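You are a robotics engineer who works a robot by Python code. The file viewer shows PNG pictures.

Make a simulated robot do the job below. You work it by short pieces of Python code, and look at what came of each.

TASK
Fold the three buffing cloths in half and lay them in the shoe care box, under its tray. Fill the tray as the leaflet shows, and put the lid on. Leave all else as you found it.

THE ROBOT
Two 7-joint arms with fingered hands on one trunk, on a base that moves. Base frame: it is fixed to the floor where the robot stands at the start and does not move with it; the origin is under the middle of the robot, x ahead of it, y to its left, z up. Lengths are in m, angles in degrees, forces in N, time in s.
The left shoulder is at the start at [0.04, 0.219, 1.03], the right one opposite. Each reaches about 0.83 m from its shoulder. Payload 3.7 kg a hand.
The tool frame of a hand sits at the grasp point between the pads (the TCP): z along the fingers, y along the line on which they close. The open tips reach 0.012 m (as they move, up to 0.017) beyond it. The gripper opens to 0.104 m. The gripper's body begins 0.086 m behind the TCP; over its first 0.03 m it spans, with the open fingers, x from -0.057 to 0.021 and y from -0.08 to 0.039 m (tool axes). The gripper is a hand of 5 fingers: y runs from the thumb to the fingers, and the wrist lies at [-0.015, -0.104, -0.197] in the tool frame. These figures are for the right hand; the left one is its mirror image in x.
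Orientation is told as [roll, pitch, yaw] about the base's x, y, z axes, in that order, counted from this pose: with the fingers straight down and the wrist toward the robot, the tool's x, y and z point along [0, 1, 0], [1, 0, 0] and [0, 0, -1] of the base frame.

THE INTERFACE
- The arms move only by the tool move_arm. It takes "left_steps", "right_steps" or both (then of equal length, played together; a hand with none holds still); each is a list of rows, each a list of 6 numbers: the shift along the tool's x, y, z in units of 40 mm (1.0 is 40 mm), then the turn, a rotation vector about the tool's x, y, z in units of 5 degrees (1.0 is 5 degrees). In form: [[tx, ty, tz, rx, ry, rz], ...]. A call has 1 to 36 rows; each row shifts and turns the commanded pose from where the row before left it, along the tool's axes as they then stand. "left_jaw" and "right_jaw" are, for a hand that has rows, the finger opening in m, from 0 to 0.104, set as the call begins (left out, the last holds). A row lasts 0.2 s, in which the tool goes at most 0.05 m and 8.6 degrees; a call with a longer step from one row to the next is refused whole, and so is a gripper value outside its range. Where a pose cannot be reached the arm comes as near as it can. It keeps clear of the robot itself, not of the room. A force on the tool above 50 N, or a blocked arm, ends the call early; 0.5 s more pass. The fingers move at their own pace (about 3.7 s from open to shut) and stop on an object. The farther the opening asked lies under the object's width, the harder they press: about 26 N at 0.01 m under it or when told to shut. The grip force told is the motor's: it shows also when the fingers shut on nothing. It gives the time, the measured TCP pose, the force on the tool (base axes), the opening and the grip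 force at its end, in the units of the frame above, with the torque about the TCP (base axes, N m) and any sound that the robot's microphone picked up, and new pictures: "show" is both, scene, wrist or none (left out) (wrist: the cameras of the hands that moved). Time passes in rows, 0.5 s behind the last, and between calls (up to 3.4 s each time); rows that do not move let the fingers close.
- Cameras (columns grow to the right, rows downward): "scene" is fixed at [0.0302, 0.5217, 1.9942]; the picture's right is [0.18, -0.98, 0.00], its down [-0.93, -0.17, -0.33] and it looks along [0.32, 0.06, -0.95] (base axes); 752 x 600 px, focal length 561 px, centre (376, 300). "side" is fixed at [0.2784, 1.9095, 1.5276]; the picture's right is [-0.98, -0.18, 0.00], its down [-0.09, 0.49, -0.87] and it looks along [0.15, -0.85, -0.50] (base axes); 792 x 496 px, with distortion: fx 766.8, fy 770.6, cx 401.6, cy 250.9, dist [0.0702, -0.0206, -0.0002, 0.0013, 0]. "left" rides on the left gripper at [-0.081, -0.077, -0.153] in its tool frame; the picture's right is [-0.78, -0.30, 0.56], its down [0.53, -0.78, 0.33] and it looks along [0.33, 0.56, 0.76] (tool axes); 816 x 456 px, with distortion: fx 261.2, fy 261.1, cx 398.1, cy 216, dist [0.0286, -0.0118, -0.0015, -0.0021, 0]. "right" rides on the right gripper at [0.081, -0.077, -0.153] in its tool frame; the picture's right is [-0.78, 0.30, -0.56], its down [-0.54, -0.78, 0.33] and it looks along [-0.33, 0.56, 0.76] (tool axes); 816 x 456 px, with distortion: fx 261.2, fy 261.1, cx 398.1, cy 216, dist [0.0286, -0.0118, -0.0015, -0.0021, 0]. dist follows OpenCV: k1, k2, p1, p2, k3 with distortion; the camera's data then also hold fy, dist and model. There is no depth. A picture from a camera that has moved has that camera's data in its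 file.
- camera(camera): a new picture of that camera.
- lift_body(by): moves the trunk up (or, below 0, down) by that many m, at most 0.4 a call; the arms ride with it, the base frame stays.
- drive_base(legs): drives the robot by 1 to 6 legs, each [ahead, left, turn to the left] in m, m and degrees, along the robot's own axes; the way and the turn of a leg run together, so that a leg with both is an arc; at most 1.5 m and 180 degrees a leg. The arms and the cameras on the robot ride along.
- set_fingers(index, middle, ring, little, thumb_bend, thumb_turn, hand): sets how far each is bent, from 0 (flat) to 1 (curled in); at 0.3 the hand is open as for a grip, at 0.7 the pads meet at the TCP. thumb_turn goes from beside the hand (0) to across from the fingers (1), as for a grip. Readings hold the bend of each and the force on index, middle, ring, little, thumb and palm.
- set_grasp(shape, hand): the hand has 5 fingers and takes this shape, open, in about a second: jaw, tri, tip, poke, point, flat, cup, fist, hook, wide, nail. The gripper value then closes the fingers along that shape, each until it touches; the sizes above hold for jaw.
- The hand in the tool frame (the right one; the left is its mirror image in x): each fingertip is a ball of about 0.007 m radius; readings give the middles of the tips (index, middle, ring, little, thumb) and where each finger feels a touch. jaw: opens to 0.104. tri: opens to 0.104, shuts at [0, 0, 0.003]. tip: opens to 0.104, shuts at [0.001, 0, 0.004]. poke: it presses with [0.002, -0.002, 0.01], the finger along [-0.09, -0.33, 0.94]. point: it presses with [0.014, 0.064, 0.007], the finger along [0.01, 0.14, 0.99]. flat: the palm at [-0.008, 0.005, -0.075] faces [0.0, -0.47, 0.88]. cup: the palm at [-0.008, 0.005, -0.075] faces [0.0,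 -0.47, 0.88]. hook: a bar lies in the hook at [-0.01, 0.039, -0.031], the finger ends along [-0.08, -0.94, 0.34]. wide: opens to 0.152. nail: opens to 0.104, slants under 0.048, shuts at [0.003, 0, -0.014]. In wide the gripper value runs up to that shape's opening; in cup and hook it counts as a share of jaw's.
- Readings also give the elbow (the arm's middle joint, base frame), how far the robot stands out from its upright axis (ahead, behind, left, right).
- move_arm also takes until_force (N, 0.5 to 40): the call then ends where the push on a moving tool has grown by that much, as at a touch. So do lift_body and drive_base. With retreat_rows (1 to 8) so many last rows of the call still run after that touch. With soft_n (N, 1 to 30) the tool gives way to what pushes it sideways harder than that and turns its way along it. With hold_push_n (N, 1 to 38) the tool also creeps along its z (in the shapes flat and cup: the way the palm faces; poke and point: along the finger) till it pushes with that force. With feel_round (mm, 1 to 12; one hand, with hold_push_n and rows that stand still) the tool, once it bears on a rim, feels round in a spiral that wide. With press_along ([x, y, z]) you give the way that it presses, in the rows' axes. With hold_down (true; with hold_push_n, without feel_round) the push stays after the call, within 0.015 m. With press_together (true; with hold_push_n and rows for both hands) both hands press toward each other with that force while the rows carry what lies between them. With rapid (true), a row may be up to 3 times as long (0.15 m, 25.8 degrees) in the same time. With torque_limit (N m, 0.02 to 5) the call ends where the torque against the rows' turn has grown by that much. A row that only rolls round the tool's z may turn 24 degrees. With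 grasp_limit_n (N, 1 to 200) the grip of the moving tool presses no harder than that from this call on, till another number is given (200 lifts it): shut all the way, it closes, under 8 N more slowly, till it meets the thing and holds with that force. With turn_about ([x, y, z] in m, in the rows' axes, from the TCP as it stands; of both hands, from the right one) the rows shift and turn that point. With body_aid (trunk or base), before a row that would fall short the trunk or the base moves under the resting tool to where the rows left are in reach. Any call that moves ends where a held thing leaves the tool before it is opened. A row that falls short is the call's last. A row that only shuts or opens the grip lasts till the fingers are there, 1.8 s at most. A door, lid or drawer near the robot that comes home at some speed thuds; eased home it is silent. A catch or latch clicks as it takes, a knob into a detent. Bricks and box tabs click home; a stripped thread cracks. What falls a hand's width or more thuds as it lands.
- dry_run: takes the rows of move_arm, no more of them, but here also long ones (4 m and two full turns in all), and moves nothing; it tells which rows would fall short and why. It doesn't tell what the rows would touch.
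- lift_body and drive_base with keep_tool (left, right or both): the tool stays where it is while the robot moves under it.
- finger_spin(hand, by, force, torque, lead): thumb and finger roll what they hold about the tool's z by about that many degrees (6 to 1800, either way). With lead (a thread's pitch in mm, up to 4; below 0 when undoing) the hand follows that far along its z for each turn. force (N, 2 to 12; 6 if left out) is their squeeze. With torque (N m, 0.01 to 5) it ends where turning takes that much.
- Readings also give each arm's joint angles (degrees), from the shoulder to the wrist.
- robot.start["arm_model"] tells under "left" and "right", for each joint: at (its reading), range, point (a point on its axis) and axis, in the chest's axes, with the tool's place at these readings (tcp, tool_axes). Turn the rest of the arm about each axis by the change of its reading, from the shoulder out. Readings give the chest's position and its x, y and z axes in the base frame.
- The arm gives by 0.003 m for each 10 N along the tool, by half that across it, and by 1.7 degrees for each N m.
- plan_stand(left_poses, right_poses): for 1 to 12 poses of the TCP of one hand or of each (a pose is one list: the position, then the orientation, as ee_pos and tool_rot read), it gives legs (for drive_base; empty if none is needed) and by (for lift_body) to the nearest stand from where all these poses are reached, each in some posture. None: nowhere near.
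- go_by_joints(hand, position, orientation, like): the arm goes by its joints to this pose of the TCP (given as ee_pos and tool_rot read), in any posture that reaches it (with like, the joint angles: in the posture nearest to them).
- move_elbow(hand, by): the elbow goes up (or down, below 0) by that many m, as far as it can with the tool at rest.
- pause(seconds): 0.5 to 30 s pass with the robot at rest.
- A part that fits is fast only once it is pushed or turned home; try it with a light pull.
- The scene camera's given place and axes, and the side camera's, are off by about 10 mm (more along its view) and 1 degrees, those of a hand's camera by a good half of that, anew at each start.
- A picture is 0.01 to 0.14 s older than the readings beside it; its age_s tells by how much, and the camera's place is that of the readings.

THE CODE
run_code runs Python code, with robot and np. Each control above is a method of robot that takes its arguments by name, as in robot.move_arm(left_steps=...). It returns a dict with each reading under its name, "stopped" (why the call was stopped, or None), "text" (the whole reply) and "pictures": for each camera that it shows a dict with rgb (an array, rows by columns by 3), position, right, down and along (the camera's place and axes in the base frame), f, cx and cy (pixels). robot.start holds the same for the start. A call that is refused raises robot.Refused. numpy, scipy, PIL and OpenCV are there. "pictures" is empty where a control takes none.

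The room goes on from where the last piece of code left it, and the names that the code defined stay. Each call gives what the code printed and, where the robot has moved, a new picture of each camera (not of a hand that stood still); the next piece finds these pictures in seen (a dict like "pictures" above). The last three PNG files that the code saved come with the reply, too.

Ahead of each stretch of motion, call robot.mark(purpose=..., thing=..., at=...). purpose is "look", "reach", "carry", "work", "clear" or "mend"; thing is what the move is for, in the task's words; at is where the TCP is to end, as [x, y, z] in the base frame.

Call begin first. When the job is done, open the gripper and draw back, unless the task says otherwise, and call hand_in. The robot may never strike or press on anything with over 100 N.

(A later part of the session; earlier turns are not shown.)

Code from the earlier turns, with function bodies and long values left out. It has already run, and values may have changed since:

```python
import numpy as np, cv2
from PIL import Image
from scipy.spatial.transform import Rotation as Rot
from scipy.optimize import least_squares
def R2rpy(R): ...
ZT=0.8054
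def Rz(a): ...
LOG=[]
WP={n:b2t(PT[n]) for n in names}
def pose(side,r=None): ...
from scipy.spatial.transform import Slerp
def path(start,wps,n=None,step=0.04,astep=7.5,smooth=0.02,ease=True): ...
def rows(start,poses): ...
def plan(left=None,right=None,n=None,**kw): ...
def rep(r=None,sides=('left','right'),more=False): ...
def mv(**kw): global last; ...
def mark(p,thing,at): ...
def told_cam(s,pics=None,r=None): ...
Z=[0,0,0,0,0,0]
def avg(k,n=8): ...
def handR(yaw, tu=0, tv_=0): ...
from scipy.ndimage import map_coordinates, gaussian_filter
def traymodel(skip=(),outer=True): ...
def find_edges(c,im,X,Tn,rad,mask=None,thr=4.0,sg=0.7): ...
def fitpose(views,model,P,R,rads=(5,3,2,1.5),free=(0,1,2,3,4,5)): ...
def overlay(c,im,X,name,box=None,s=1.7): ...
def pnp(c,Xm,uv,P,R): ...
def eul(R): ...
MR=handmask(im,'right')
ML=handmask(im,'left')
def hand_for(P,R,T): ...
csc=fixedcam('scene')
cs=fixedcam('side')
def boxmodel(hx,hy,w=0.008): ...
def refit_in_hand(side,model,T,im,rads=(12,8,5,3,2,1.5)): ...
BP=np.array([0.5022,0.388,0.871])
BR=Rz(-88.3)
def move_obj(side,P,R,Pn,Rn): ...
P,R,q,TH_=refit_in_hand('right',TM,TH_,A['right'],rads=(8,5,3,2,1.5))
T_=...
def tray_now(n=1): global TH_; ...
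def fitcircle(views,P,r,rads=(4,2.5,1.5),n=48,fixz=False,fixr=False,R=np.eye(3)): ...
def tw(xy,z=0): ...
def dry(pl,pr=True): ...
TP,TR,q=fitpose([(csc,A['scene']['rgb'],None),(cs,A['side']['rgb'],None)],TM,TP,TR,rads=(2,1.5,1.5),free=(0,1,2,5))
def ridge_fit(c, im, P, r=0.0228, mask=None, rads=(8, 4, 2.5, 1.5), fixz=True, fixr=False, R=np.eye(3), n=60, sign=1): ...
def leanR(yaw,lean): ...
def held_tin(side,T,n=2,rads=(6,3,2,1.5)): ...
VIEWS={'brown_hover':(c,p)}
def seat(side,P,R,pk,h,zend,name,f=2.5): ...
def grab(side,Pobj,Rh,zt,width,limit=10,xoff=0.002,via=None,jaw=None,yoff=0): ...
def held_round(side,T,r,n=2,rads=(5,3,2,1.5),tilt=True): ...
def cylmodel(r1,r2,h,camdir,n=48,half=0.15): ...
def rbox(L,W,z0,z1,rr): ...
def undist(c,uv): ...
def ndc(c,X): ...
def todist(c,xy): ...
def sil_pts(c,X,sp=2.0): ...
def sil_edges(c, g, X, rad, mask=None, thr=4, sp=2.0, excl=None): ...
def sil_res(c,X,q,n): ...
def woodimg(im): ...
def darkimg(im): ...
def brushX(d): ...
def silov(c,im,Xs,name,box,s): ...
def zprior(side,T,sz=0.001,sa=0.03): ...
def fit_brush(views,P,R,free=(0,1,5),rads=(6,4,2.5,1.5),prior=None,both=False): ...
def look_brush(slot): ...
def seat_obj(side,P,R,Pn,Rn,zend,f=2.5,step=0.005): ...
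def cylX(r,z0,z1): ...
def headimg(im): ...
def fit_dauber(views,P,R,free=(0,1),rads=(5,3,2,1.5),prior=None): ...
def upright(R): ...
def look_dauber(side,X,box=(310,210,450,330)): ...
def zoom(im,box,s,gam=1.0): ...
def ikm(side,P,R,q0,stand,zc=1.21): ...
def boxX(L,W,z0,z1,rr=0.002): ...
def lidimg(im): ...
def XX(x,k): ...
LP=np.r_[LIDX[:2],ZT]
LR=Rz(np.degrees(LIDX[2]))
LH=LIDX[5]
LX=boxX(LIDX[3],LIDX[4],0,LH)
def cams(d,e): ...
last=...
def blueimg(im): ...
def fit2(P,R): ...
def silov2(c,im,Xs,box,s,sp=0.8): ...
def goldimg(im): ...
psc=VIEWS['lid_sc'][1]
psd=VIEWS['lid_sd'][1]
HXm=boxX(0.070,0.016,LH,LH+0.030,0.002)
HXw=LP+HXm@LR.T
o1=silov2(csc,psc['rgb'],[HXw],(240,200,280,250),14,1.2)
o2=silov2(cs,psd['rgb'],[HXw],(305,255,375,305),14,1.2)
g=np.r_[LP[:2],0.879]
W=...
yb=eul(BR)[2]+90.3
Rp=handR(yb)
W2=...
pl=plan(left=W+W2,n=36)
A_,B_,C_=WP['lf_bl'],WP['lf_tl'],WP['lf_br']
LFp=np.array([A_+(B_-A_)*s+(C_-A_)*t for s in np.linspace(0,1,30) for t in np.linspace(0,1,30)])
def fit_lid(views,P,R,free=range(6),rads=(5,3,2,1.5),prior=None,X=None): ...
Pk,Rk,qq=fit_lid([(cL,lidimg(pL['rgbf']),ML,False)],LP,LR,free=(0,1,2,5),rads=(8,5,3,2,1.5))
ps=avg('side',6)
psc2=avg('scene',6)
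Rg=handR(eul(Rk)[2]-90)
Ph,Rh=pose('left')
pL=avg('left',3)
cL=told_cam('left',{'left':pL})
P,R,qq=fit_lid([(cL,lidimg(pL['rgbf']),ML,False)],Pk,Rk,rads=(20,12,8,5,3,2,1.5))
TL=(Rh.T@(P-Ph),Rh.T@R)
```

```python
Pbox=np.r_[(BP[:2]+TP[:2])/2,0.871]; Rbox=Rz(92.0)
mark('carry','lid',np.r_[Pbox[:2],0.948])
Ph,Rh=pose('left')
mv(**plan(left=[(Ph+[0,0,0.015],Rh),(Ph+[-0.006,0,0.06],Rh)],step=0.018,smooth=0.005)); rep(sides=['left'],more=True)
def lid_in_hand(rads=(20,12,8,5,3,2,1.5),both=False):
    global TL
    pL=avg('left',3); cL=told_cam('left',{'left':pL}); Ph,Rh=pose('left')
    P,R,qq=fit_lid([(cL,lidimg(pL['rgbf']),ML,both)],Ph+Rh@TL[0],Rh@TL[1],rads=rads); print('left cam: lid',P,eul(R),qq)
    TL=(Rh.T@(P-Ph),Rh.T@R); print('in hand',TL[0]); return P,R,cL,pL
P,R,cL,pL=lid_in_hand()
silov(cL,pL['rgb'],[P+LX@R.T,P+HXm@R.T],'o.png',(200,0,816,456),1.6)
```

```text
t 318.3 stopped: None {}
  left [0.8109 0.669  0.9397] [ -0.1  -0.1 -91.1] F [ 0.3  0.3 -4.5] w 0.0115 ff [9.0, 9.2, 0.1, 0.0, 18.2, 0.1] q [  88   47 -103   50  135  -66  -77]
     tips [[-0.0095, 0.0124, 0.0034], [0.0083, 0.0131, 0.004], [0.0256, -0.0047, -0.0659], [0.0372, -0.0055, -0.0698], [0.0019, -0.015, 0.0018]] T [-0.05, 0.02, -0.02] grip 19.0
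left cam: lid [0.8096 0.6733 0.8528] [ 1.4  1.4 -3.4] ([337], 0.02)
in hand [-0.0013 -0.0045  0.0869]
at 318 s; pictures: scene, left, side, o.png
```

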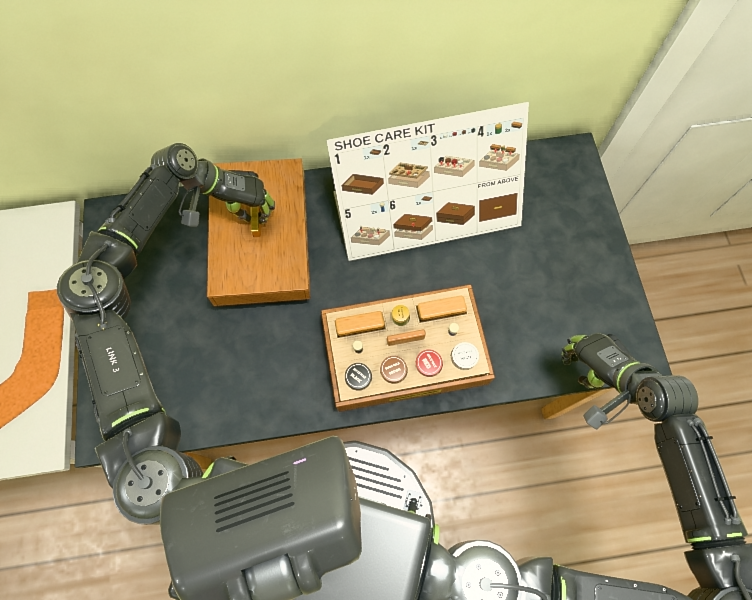

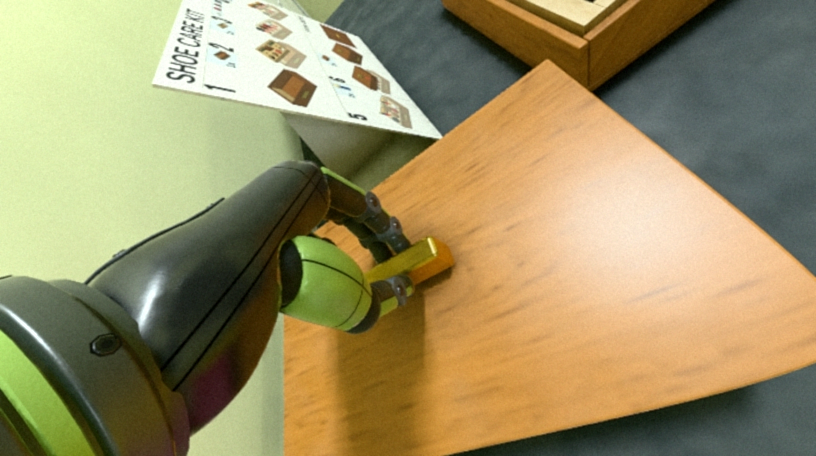

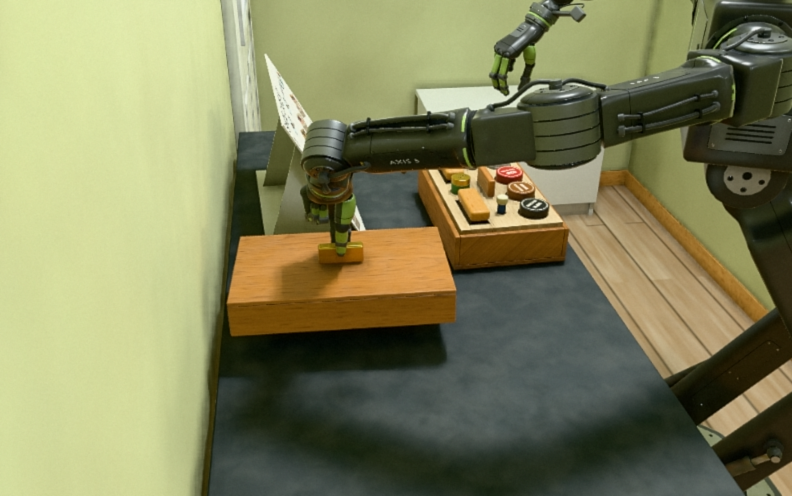

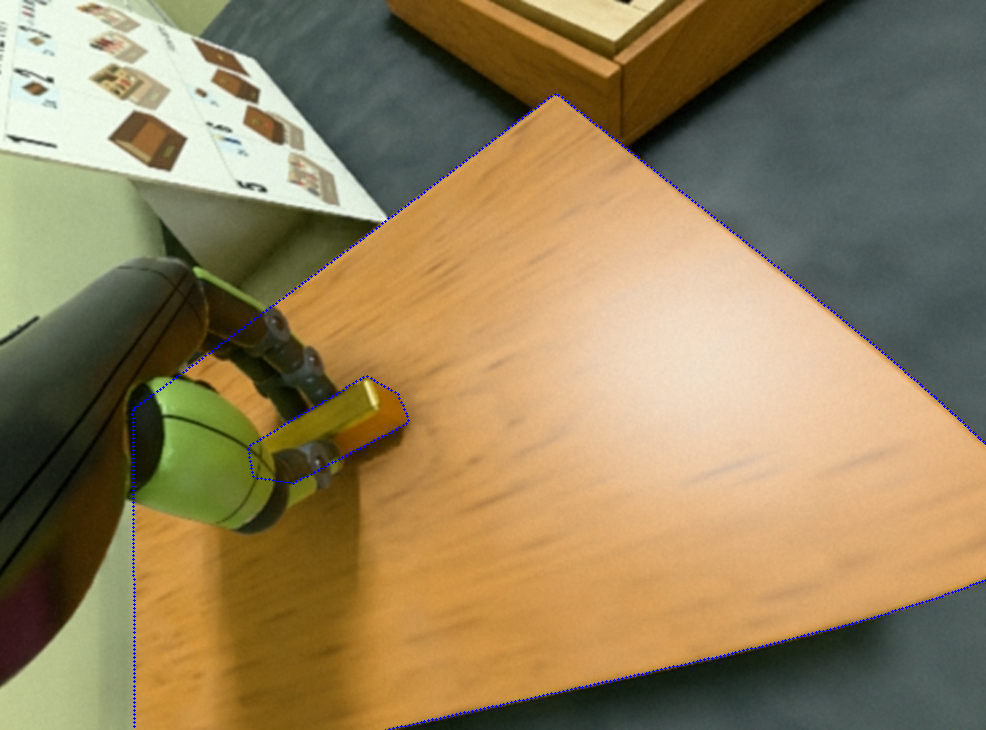

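```python
r0=robot.camera(camera='left'); print({k:r0[k] for k in r0 if k not in('pictures','text')}.get('time_s'), r0['text'][:300])
P,R,cL,pL=lid_in_hand(rads=(8,5,3,2,1.5))
for r_ in LOG:
    if 120<r_['time_s']<186: print(r_['time_s'],r_['right_ee_pos'],r_['right_wrist_force'],r_['right_grip_width'],r_['right_finger_force'],r_['right_finger forces'],r_.get('right_touch'))
print(T_, TH_)
print(last['left_touch'],last['left_bend'])
ps=avg('side',4)
Image.fromarray(np.hstack([zoom(pL['rgbf'],(350,215,470,315),7,0.8),zoom(ps['rgbf'],(305,215,375,275),11.67,0.8)[:700]])).save('o.png')
```

```text
None taken
left cam: lid [0.8096 0.6733 0.8528] [ 1.3  1.4 -3.4] ([338], 0.01)
in hand [-0.0013 -0.0045  0.0869]
120.7 [0.4653, 1.0863, 0.8139] [-0.9, -1.1, 8.2] 0.0557 0.0 [0.0, 0.1, 0.1, 0.0, 0.1, 0.1] None
121.6 [0.4649, 1.0864, 0.8138] [-1.2, -0.8, 8.0] 0.0556 0.1 [0.1, 0.0, 0.1, 0.0, 0.0, 0.0] None
123.9 [0.4653, 1.0874, 0.8131] [1.4, 2.0, 8.8] 0.0209 1.1 [0.0, 0.0, 0.0, 0.1, 0.1, 0.0] None
125.2 [0.4655, 1.0876, 0.8133] [1.8, 1.7, 7.6] 0.0255 1.9 [0.0, 0.1, 0.0, 0.0, 0.1, 0.1] None
126.7 [0.4656, 1.0877, 0.8125] [0.4, 1.7, 7.2] 0.014 15.8 [0.3, 0.1, 0.0, 0.1, 0.0, 0.1] None
128.3 [0.4642, 1.0877, 0.8433] [0.2, 0.8, -0.2] 0.0061 15.9 [0.0, 0.0, 0.0, 0.0, 0.0, 0.0] None
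132.6 [0.2888, 1.028, 1.0094] [-0.3, -0.2, 0.3] 0.006 15.7 [0.0, 0.0, 0.1, 0.0, 0.0, 0.0] None
136.8 [0.4078, 0.4469, 1.0093] [-0.2, 0.0, -0.2] 0.006 16.0 [0.0, 0.0, 0.1, 0.1, 0.0, 0.1] None
141.4 [0.3539, 0.4387, 0.8485] [-0.2, 0.3, 0.2] 0.006 15.9 [0.1, 0.0, 0.0, 0.0, 0.0, 0.1] None
143.1 [0.3539, 0.4387, 0.8484] [0.0, 0.3, 0.1] 0.0343 0.1 [0.0, 0.0, 0.1, 0.0, 0.0, 0.0] None
145.8 [0.3723, 0.4051, 0.9698] [0.0, 0.2, 0.2] 0.0344 0.1 [0.0, 0.1, 0.0, 0.0, 0.1, 0.0] None
147.5 [0.3721, 0.4054, 0.9694] [0.1, 0.2, 0.1] 0.0344 0.0 [0.0, 0.1, 0.0, 0.0, 0.1, 0.0] None
152.9 [0.4489, 0.3267, 1.0004] [0.0, 0.6, 0.3] 0.0344 0.0 [0.0, 0.1, 0.0, 0.1, 0.0, 0.1] None
155.1 [0.5886, 0.3165, 0.9994] [-0.1, -0.1, 0.0] 0.0344 0.0 [0.1, 0.1, 0.0, 0.0, 0.1, 0.1] None
157.7 [0.7503, 0.187, 0.906] [-0.1, 0.0, 0.4] 0.044 0.1 [0.0, 0.1, 0.0, 0.1, 0.0, 0.0] None
160.7 [0.7523, 0.1854, 0.8392] [0.0, 0.0, 0.0] 0.044 0.1 [0.1, 0.0, 0.1, 0.0, 0.1, 0.0] None
163.2 [0.7518, 0.1844, 0.8393] [-1.4, 0.4, 0.0] 0.0061 26.3 [13.4, 6.7, 3.5, 2.3, 24.9, 0.1] [[0.0086, 0.0057, 0.0037], [-0.011, 0.0061, 0.0045], [-0.0279, 0.0047, 0.001], [-0.0411, 0.0052, -0.0132], [0.0015, -0.0078, 0.0031]]
164.8 [0.7522, 0.1851, 0.8642] [0.3, 0.3, -3.3] 0.0047 25.6 [15.8, 5.9, 2.0, 0.1, 23.4, 0.1] [[0.0046, 0.0085, 0.0051], [-0.0112, 0.0064, 0.0037], [-0.0259, 0.0026, -0.0008], None, [0.002, -0.0063, 0.0027]]
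169.4 [0.4671, 0.4409, 0.9627] [0.1, 0.1, -3.3] 0.0052 25.8 [14.9, 4.3, 3.6, 0.0, 22.4, 0.0] [[0.0027, 0.007, 0.0035], [-0.0082, 0.0047, 0.0038], [-0.0272, 0.0018, -0.0016], None, [-0.0031, -0.0078, 0.0028]]
171.9 [0.3507, 0.5214, 0.9626] [0.3, 0.0, -3.4] 0.0049 25.6 [14.3, 4.1, 4.6, 0.0, 22.8, 0.0] [[0.0088, 0.0067, 0.0032], [-0.0098, 0.0051, 0.0039], [-0.0271, 0.0031, -0.001], None, [0.0005, -0.0079, 0.003]]
173.7 [0.3545, 0.5241, 0.9201] [0.0, 0.6, -3.8] 0.0045 26.1 [16.2, 3.8, 4.2, 0.0, 24.2, 0.0] [[0.0065, 0.0087, 0.0047], [-0.0096, 0.0051, 0.0037], [-0.0275, 0.0026, -0.002], None, [0.0003, -0.0075, 0.002]]
178.1 [0.3525, 0.5272, 0.8979] [0.4, 0.0, -2.3] 0.005 26.3 [16.3, 4.1, 2.8, 0.0, 23.2, 0.0] [[0.0039, 0.0072, 0.0047], [-0.0103, 0.0054, 0.0045], [-0.026, 0.0018, -0.002], None, [-0.0022, -0.008, 0.0029]]
178.5 [0.3525, 0.5272, 0.8977] [0.4, -0.6, 1.1] 0.005 25.7 [16.6, 4.2, 2.9, 0.0, 23.7, 0.0] [[0.0041, 0.0069, 0.0041], [-0.0098, 0.0046, 0.0042], [-0.0267, 0.002, -0.002], None, [-0.0012, -0.0082, 0.0034]]
180.9 [0.3522, 0.5273, 0.8978] [0.3, 0.6, 0.3] 0.0342 0.1 [0.1, 0.1, 0.0, 0.0, 0.0, 0.1] None
183.8 [0.3291, 0.2654, 0.883] [0.3, 0.0, -0.1] 0.0685 0.1 [0.1, 0.0, 0.1, 0.0, 0.0, 0.0] None
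185.1 [0.3294, 0.2667, 0.8308] [0.4, 0.2, 0.3] 0.0685 0.1 [0.1, 0.0, 0.0, 0.0, 0.0, 0.1] None
(array([-0.0041, -0.0073,  0.0175]), array([[-0.9818, -0.1894, -0.012 ],
       [-0.1898,  0.9801,  0.0576],
       [ 0.0008,  0.0589, -0.9983]])) (array([-0.0045, -0.0066,  0.0172]), array([[-0.9846, -0.1747, -0.011 ],
       [-0.175 ,  0.983 ,  0.0551],
       [ 0.0012,  0.0562, -0.9984]]))
[[-0.008, 0.0078, 0.0051], [0.0075, 0.0077, 0.0043], None, None, [0.0003, -0.0103, 0.0023]] [0.66, 0.66, 1.0, 1.0, 0.64, 1.0]
at 318 s; pictures: o.png
```

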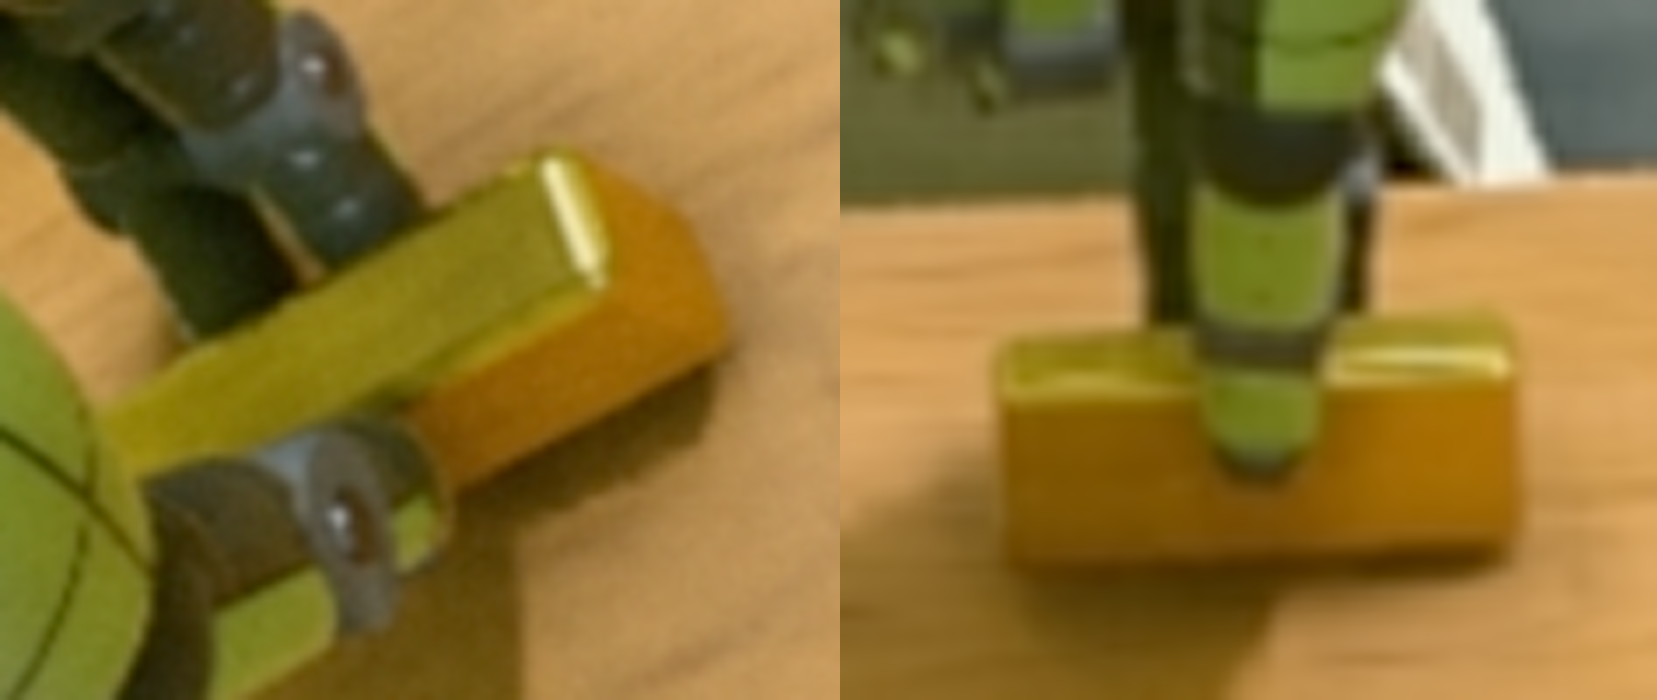

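```python
Rl=Rz(eul(R)[2]); Pl0=np.r_[P[:2],0.8040]
g1=hand_for(Pl0,Rl,TL); print(g1[0],R2rpy(g1[1]))
Ph,Rh=pose('left'); mark('mend','lid',g1[0])
sl=Slerp([0,1],Rot.from_matrix(np.array([Rh,g1[1]])))
ps_=[(Ph+(g1[0]-Ph)*s,sl([min(1,s*1.3)]).as_matrix()[0]) for s in (0.2,0.5,0.72,0.86,0.95,1.0)]
mv(left_steps=rows((Ph,Rh),ps_)); rep(sides=['left'],more=True)
T_old=TL; P,R,cL,pL=lid_in_hand(rads=(8,5,3,2,1.5))
```

```text
[0.8089 0.6711 0.891 ] [  1.2346  -1.4899 -91.0948]
t 319.9 stopped: None {}
  left [0.8095 0.6717 0.8918] [  1.4  -1.2 -91.1] F [ 0.3  0.3 -4.8] w 0.0115 ff [9.0, 9.0, 0.0, 0.1, 18.0, 0.0] q [  81   46 -100   48  136  -61  -82]
     tips [[-0.0095, 0.0124, 0.0034], [0.0083, 0.0131, 0.004], [0.0256, -0.0047, -0.0659], [0.0372, -0.0055, -0.0698], [0.0016, -0.0156, 0.0032]] T [-0.05, 0.03, -0.04] grip 19.4
left cam: lid [0.8099 0.6741 0.8048] [ 0.1  0.1 -3.3] ([339], 0.01)
in hand [-0.0017 -0.0043  0.0869]
at 320 s; pictures: scene, left, side
```

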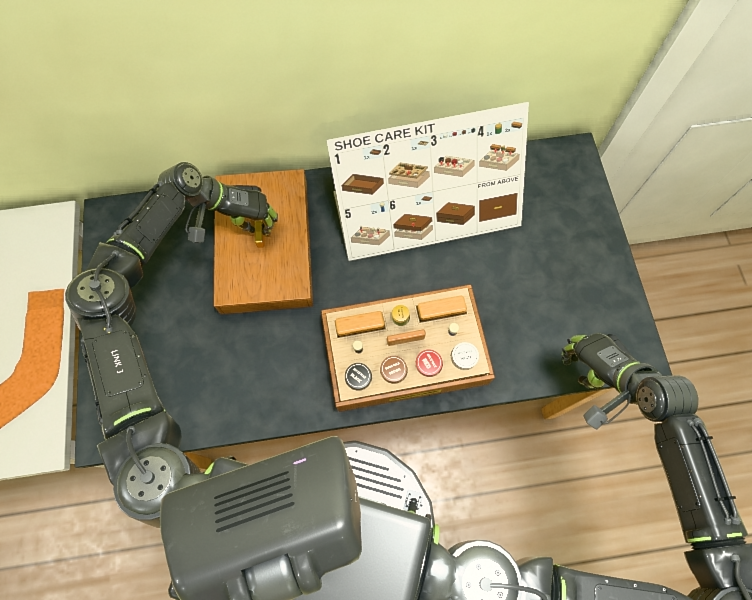

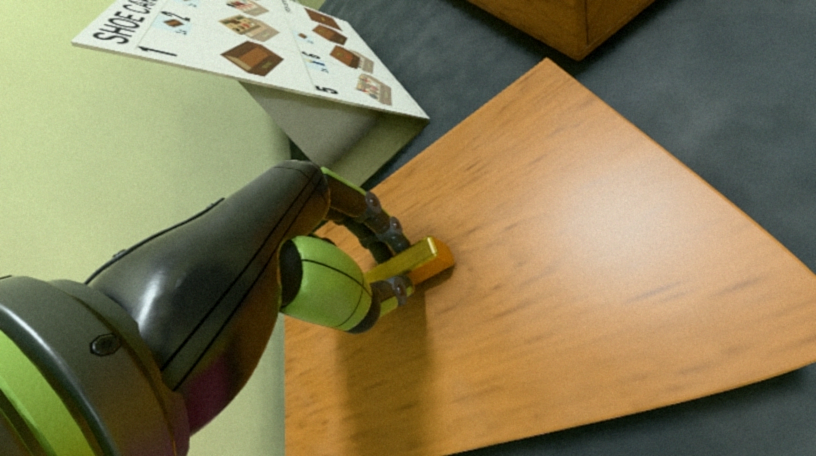

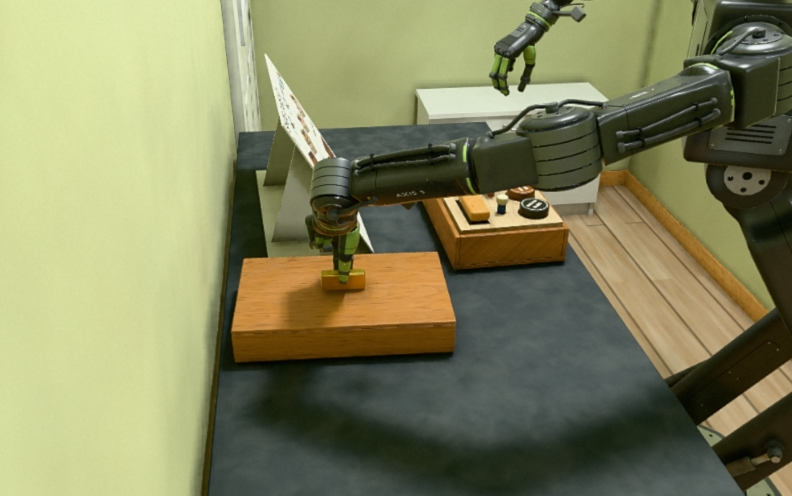

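```python
Ph,Rh=pose('left')
mv(**plan(left=[(Ph+[0,0,-0.004],Rh)],n=2),until_force=3); rep(sides=['left'])
mv(left_steps=[Z]*2,left_jaw=0.025)
pL=avg('left',2); cL=told_cam('left',{'left':pL})
Pk,Rk,qq=fit_lid([(cL,lidimg(pL['rgbf']),ML,False)],P,Rz(eul(R)[2]),free=(0,1,2,5),rads=(8,5,3,2,1.5)); print(Pk,eul(Rk),qq)
Rg=handR(eul(Rk)[2]-90); g=np.r_[Pk[:2],Pk[2]+LH+0.0135]+Rg@[0,0.0005,0]; print(g)
mv(**plan(left=[(g,Rg)],n=3),until_force=3); rep(sides=['left'])
mv(left_steps=[Z]*3,left_jaw=0.004,grasp_limit_n=17); rep(sides=['left'],more=True)
Ph,Rh=pose('left'); TL=(Rh.T@(Pk-Ph),Rh.T@Rk); P,R,cL,pL=lid_in_hand(rads=(8,5,3,2,1.5))
```

```text
t 320.9 stopped: stopped in row 2 (left hand): the force on the tool changed by as much as was asked; the commanded pose now lies on the row's line, as far along as the tool got {}
  left [0.8095 0.6711 0.8908] [  1.4  -1.2 -91.2] F [-0.5  0.6 -4.1] w 0.0115 ff [8.5, 9.0, 0.0, 0.0, 18.0, 0.1] q [ 81  46 -99  48 136 -61 -82]
[0.81   0.673  0.8044] [ 0.   0.  -3.3] ([340], 0.02)
[0.81   0.6725 0.8762]
t 324.2 stopped: None {}
  left [0.8104 0.6735 0.8756] [  0.2  -0.2 -93.1] F [ 0.3 -0.2  0.5] w 0.0265 ff [0.1, 0.0, 0.1, 0.1, 0.0, 0.0] q [ 78  43 -98  41 136 -65 -86]
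t 326.1 stopped: None {}
  left [0.8103 0.6724 0.8752] [  0.2  -0.3 -93.1] F [-0.2 -1.8  0.4] w 0.0135 ff [8.0, 8.9, 0.0, 0.0, 14.4, 0.0] q [ 78  43 -98  41 136 -65 -86]
     tips [[-0.0093, 0.0134, 0.0039], [0.0096, 0.0141, 0.0043], [0.0251, -0.0068, -0.0628], [0.037, -0.0066, -0.0678], [0.0002, -0.0139, 0.0014]] T [-0.07, -0.01, -0.02] grip 16.9
left cam: lid [0.8099 0.6729 0.8039] [-0.4  0.1 -3.2] ([329], 0.01)
in hand [-0.0007 -0.0008  0.0713]
at 326 s; pictures: scene, left, side
```

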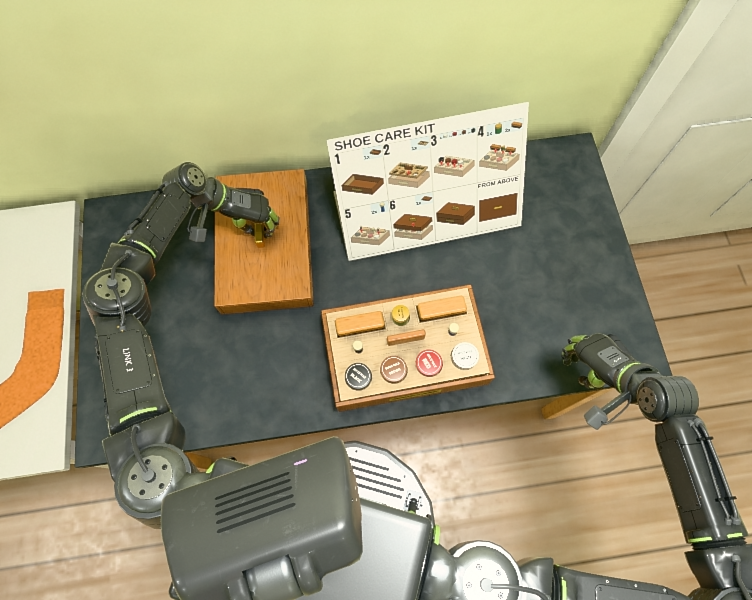

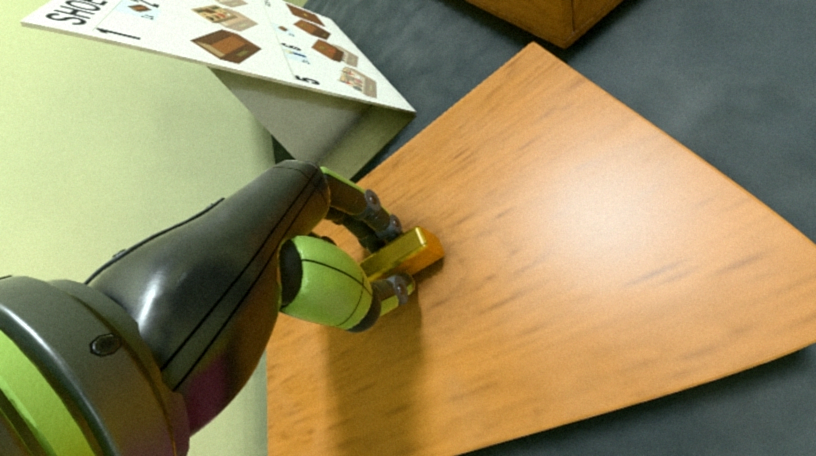

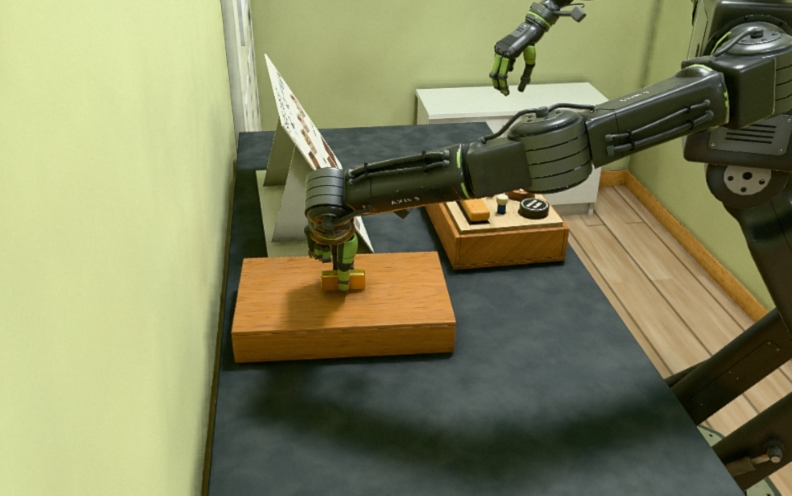

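```python
mark('carry','lid',np.r_[Pbox[:2],0.944])
Ph,Rh=pose('left')
mv(left_steps=rows((Ph,Rh),[(Ph+[0,0,z],Rh) for z in (0.003,0.008,0.016,0.026,0.034,0.038)])); rep(sides=['left'],more=True)
P,R,cL,pL=lid_in_hand()
```

```text
t 327.8 stopped: None {}
  left [0.8104 0.673  0.9139] [  0.1  -0.2 -93.1] F [-0.1  0.  -5.1] w 0.0128 ff [7.3, 7.5, 0.0, 0.1, 14.7, 0.0] q [ 83  45 -98  46 133 -67 -81]
     tips [[-0.0091, 0.0134, 0.0034], [0.0093, 0.0125, 0.004], [0.0249, -0.0049, -0.0645], [0.0367, -0.0062, -0.0704], [-0.0008, -0.0138, 0.0034]] T [-0.02, -0.01, -0.01] grip 16.5
left cam: lid [0.8091 0.6751 0.8418] [ 0.2  1.3 -3.1] ([327], 0.01)
in hand [-0.0016 -0.0022  0.0721]
at 328 s; pictures: scene, left, side
```

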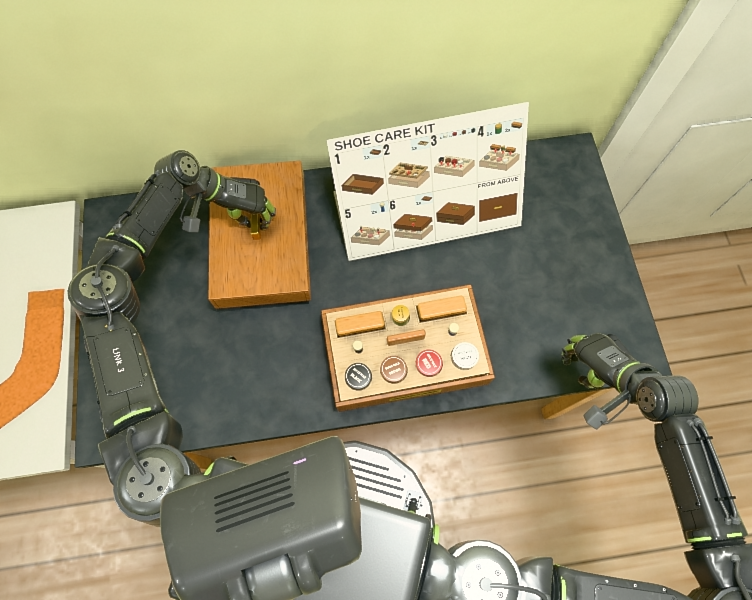

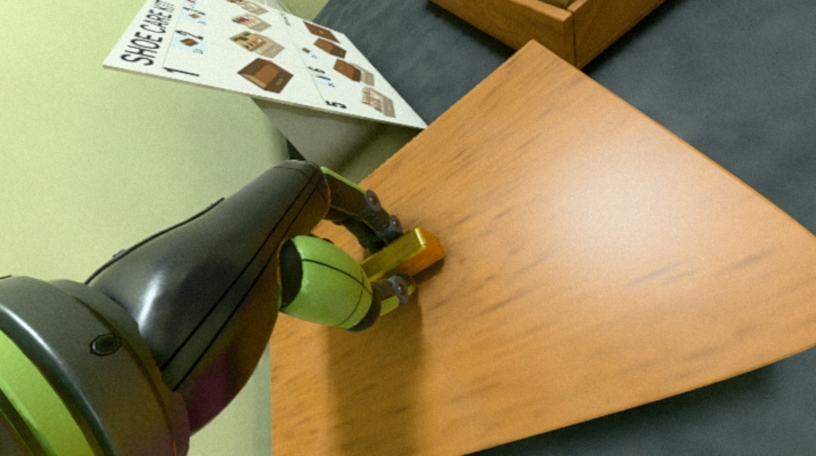

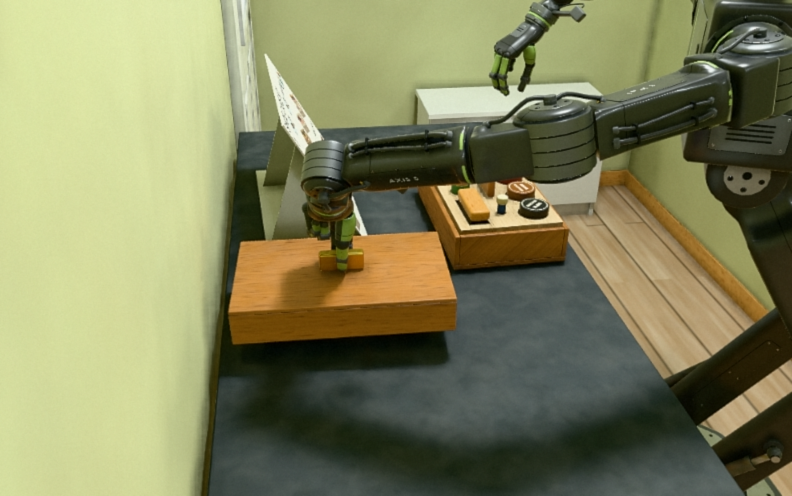

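```python
Ph,Rh=pose('left')
hov,Rp=hand_for(np.r_[Pbox[:2],0.900],Rbox,TL); print(hov,R2rpy(Rp))
Rm=lambda y: Rz(y-R2rpy(Rp)[2])@Rp
W=[(Ph+[-0.005,0,0.04],Rh),(np.array([0.755,0.68,1.015]),Rm(-81)),(np.array([0.56,0.52,1.022]),Rm(-15)),(np.r_[hov[:2],1.02],Rp),(hov+[0,0,0.02],Rp),(hov,Rp)]
pl=plan(left=W,step=0.03,astep=6,smooth=0.012); print(len(pl['left_steps']))
if dry(pl) and dry(plan(left=W+[(hov-[0,0,0.035],Rp)],n=36)):
    mv(**pl); rep(sides=['left'],more=True)
    P,R,cL,pL=lid_in_hand(rads=(12,8,5,3,2,1.5))
    psc=avg('scene',6); psd=avg('side',6); pR=avg('right',4)
    o1=silov(csc,psc['rgb'],[P+LX@R.T],None,(305,265,515,425),4); o2=silov(cs,psd['rgb'],[P+LX@R.T],None,(400,120,600,280),4)
    Image.fromarray(np.hstack([o1,o2])).save('o.png')
```

```text
[0.504  0.3881 0.9722] [ 1.3877 -0.3922  1.9497]
24
every row is in reach
every row is in reach
t 333.1 stopped: None {}
  left [0.5028 0.3887 0.971 ] [ 1.7 -0.3  1.7] F [-0.1  0.4 -4.7] w 0.0126 ff [7.4, 7.6, 0.0, 0.0, 14.8, 0.0] q [ 102    0 -108  104   69  -94  130]
     tips [[-0.0091, 0.0134, 0.0034], [0.0093, 0.0125, 0.004], [0.0249, -0.0049, -0.0645], [0.0367, -0.0062, -0.0704], [-0.0008, -0.0138, 0.0034]] T [-0.06, -0.02, -0.05] grip 17.3
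left cam: lid [0.5006 0.3894 0.8989] [ 0.6 -0.3 91.7] ([328], 0.0)
in hand [-0.0013 -0.0026  0.0721]
at 333 s; pictures: scene, left, side, o.png
```

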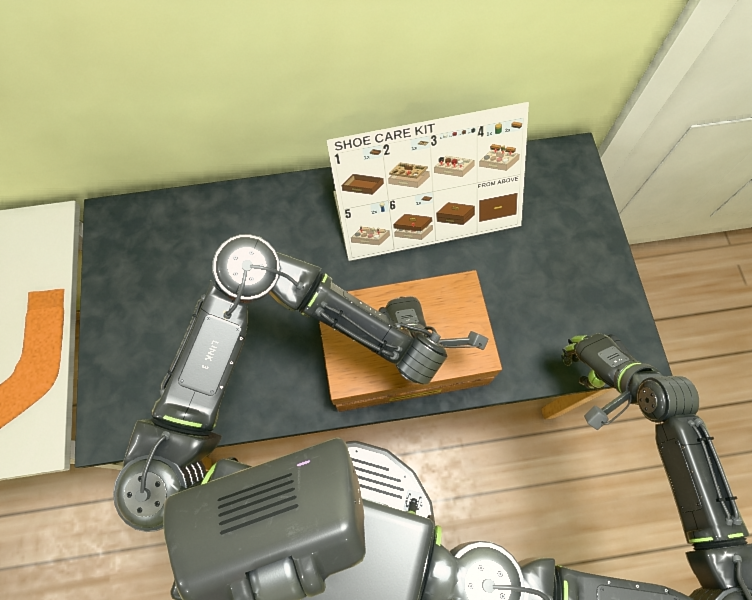

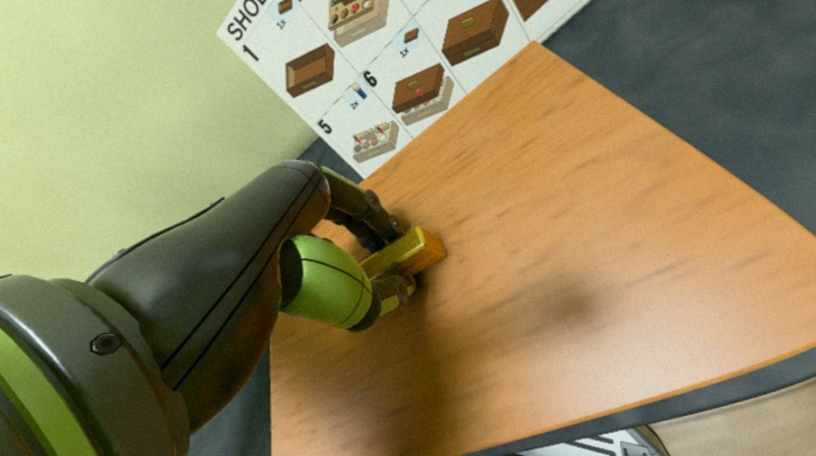

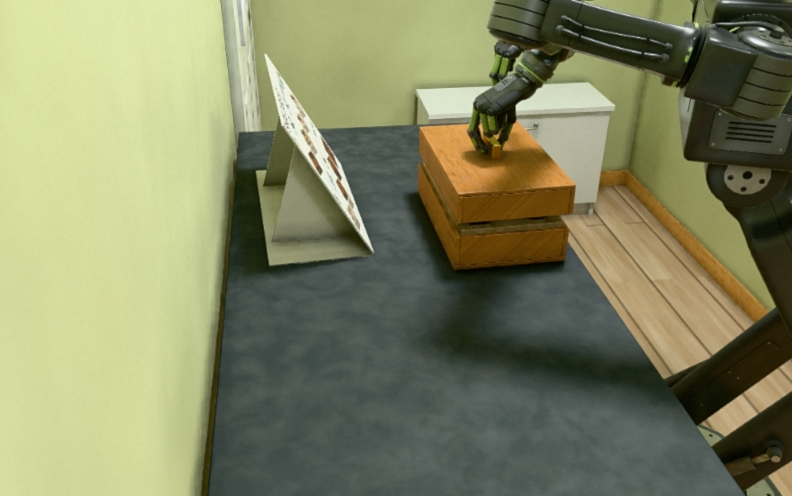

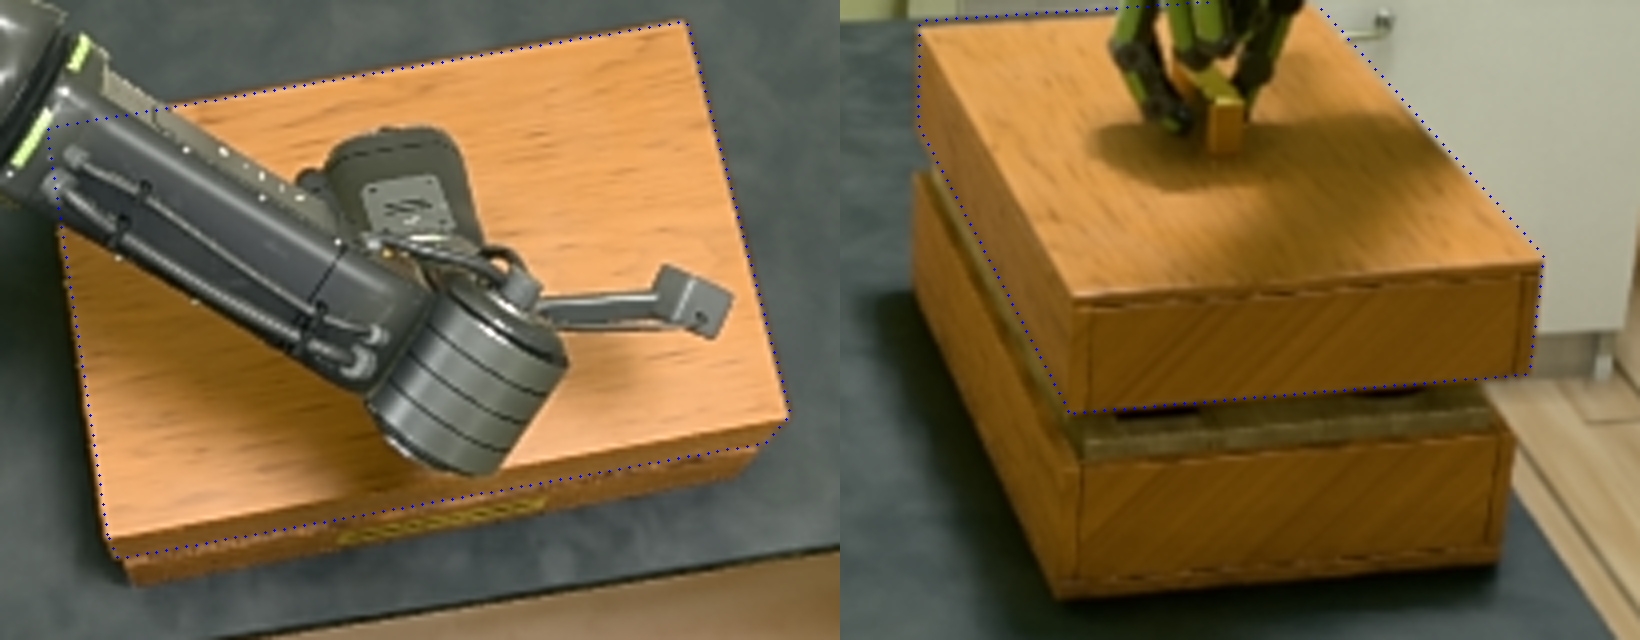

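```python
BXm=boxX(0.330,0.2095,0,0.0698); Rb0=Rz(eul(BR)[2]+180)
msd=np.ones((496,792),bool); msd[:135,465:530]=False
mb=np.ones((496,792),bool); mb[:236,455:]=False; mb[:165]=False
fs=VIEWS['full_sc'][1]; ls=VIEWS['lid_sd'][1]
Pb_,Rb_,qq=fit_lid([(csc,lidimg(fs['rgbf']),None,False),(cs,lidimg(psd['rgbf']),mb,False)],np.r_[BP[:2],ZT],Rb0,free=(0,1,5),rads=(3,2,1.5),X=BXm); print('box',Pb_,eul(Rb_),qq)
a=fit_lid([(csc,lidimg(fs['rgbf']),None,False)],np.r_[BP[:2],ZT],Rb0,free=(0,1,5),rads=(3,2,1.5),X=BXm); print('box scene only',a[0],eul(a[1]),a[2])
a=fitpose([(csc,fs['rgb'],None)],traymodel(skip=('black','brown','red','white','balm','sL','sR','dR','dL')),TP,TR,rads=(2,1.5),free=(0,1,5)); print('tray',a[0],eul(a[1]),a[2])
msc=np.ones((600,752),bool); msc[:325,:352]=False
yy,xx=np.mgrid[:600,:752]; msc[(yy>400-(xx-335)*0.17)]=False
for nm,vw in (('fixed',[(csc,lidimg(psc['rgbf']),msc,False),(cs,lidimg(psd['rgbf']),msd,False)]),):
    Pf,Rf,qq=fit_lid(vw,P,R,rads=(4,3,2,1.5)); print(nm,'lid',Pf,eul(Rf),qq)
    Pf2,Rf2,qq=fit_lid(vw,P,R,free=(0,1,2),rads=(4,3,2,1.5)); print(nm,'lid, turn from hand cam',Pf2,eul(Rf2),qq)
cR=told_cam('right',{'right':pR}); 
mRb=MR.copy(); mRb[:120,250:]=False
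Pbr,Rbr,qq=fit_lid([(cR,lidimg(pR['rgbf']),mRb,False)],Pb_,Rb_,free=(0,1,5),rads=(5,3,2,1.5),X=BXm); print('box in right cam',Pbr,eul(Rbr),qq)
D=Rbr@Rb_.T
o1=silov(csc,psc['rgb'],[Pf+LX@Rf.T],None,(305,265,515,425),4); o2=silov(cs,psd['rgb'],[Pf+LX@Rf.T,Pb_+BXm@Rb_.T],None,(400,120,600,280),4)
Image.fromarray(np.hstack([o1,o2])).save('o.png')
silov(cR,pR['rgb'],[Pbr+(Pf+LX@Rf.T-Pb_)@D.T,Pbr+BXm@Rbr.T],'t.png',(0,0,450,220),3.5)
```

```text
box [0.5023 0.3878 0.801 ] [ 0.   0.  91.8] ([171, 83], 0.25)
box scene only [0.5027 0.3883 0.801 ] [ 0.   0.  91.7] ([171], 0.24)
tray [0.5018 0.388  0.8795] [  0.    0.  -87.7] (120, 0.25)
fixed lid [0.5019 0.391  0.8978] [ 0.6 -0.8 91.7] ([104, 108], 0.24)
fixed lid, turn from hand cam [0.5018 0.3907 0.8986] [ 0.6 -0.3 91.7] ([104, 107], 0.24)
box in right cam [0.5032 0.3901 0.801 ] [ 0.   0.  91.8] ([141], 0.0)
at 333 s; pictures: o.png, t.png
```

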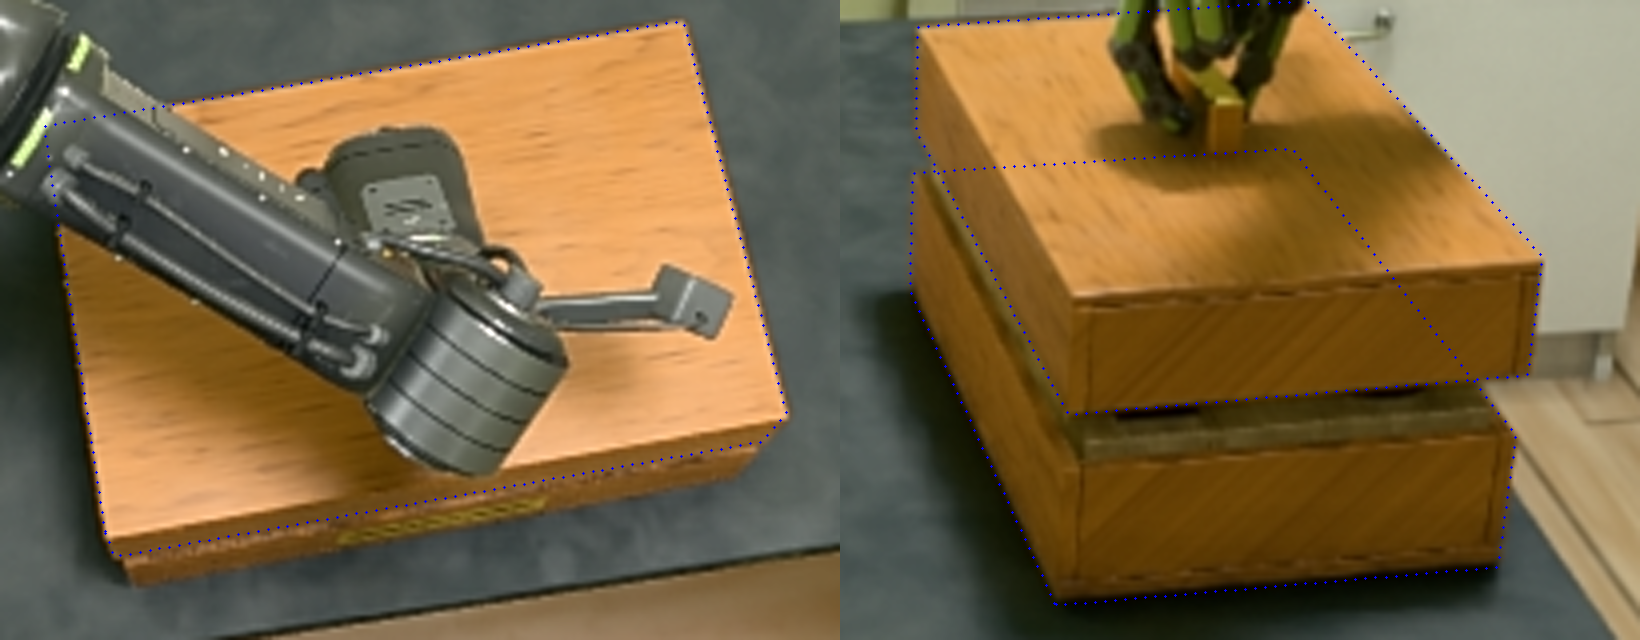

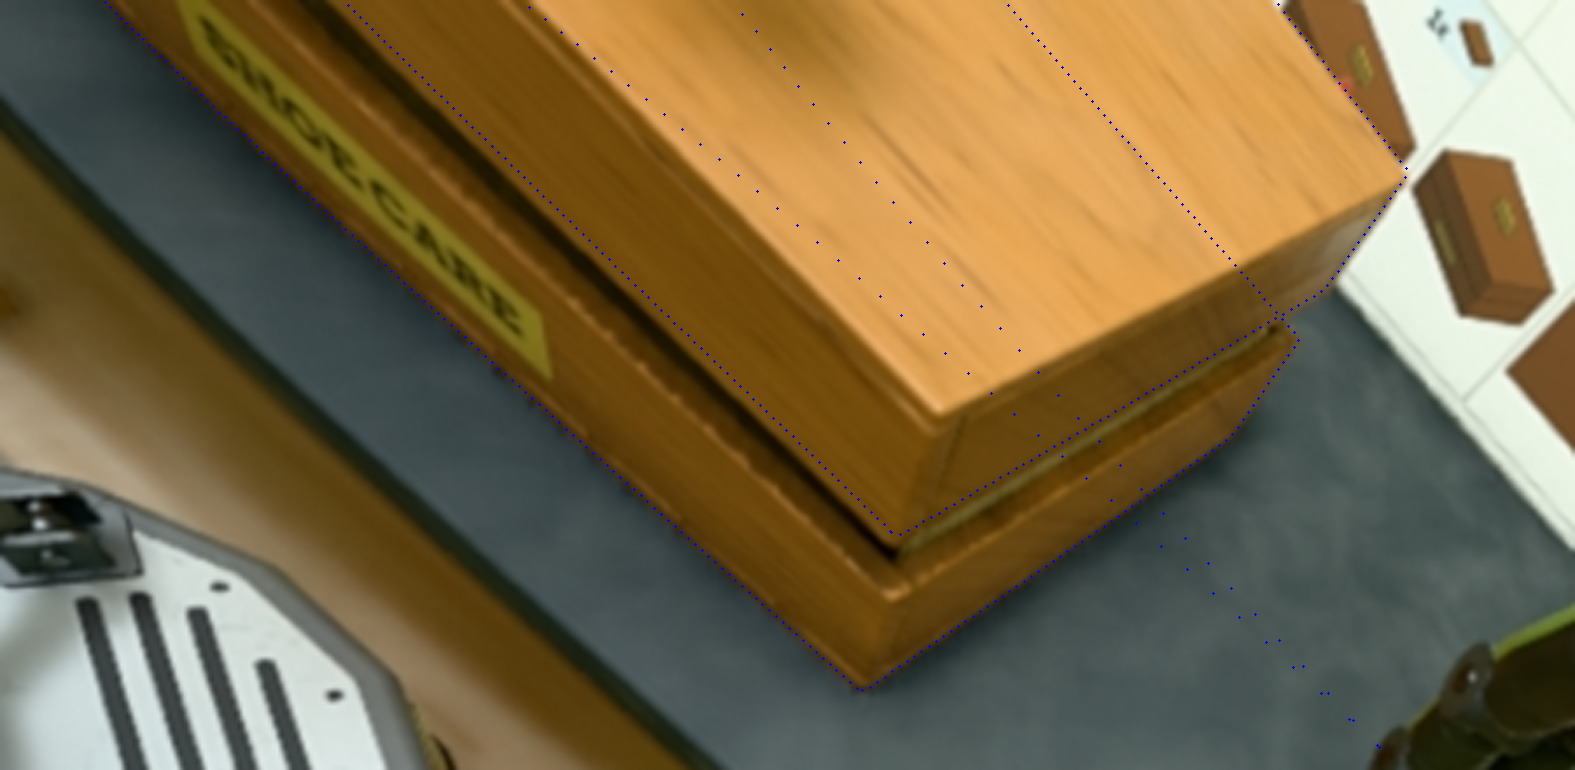

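```python
Pe=np.array([0.5016,0.3907,0.8975]); Re=Rot.from_euler('xyz',[0.6,-0.6,91.7],degrees=True).as_matrix()
Ph,Rh=pose('left'); TF=(Rh.T@(Pe-Ph),Rh.T@Re); Pn=np.array([0.5021,0.3880])
g1=hand_for(np.r_[Pn,0.892],Rz(92.0),TF); g2=hand_for(np.r_[Pn,0.867],Rz(92.0),TF); print(g1[0],R2rpy(g1[1]))
mv(**plan(left=[g1,g2],step=0.004,astep=1,smooth=0.001),until_force=3.5); rep(sides=['left'],more=True)
Ph,Rh=pose('left'); print('lid by hand',Ph+Rh@TF[0])
P,R,cL,pL=lid_in_hand(rads=(8,5,3,2,1.5))
psd=avg('side',6); pR=avg('right',4)
Image.fromarray(np.hstack([zoom(pR['rgbf'],(100,0,420,215),3),zoom(psd['rgbf'],(400,120,600,281),4)[:645]if False else cv2.resize(zoom(psd['rgbf'],(400,120,600,280),4),(806,645))])).save('o.png')
```

```text
[0.5025 0.3867 0.9655] [ 1.1002 -0.9003  1.9757]
t 335.7 stopped: stopped in row 10 (left hand): the force on the tool changed by as much as was asked; the commanded pose now lies on the row's line, as far along as the tool got {}
  left [0.5019 0.3857 0.9447] [ 1.2 -0.7  1.8] F [ 0.4  0.3 -4.4] w 0.0126 ff [7.6, 7.6, 0.0, 0.1, 14.9, 0.0] q [  96    0 -108  103   64  -96  131]
     tips [[-0.0091, 0.0134, 0.0034], [0.0093, 0.0125, 0.004], [0.0249, -0.0049, -0.0645], [0.0367, -0.0062, -0.0704], [-0.0008, -0.0138, 0.0034]] T [-0.06, 0.0, -0.04] grip 16.7
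lid by hand [0.5012 0.3871 0.8712]
left cam: lid [0.4999 0.3855 0.8722] [ 0.2  0.7 92.2] ([330], 0.01)
in hand [-0.0017 -0.0028  0.0725]
at 336 s; pictures: scene, left, side, o.png
```

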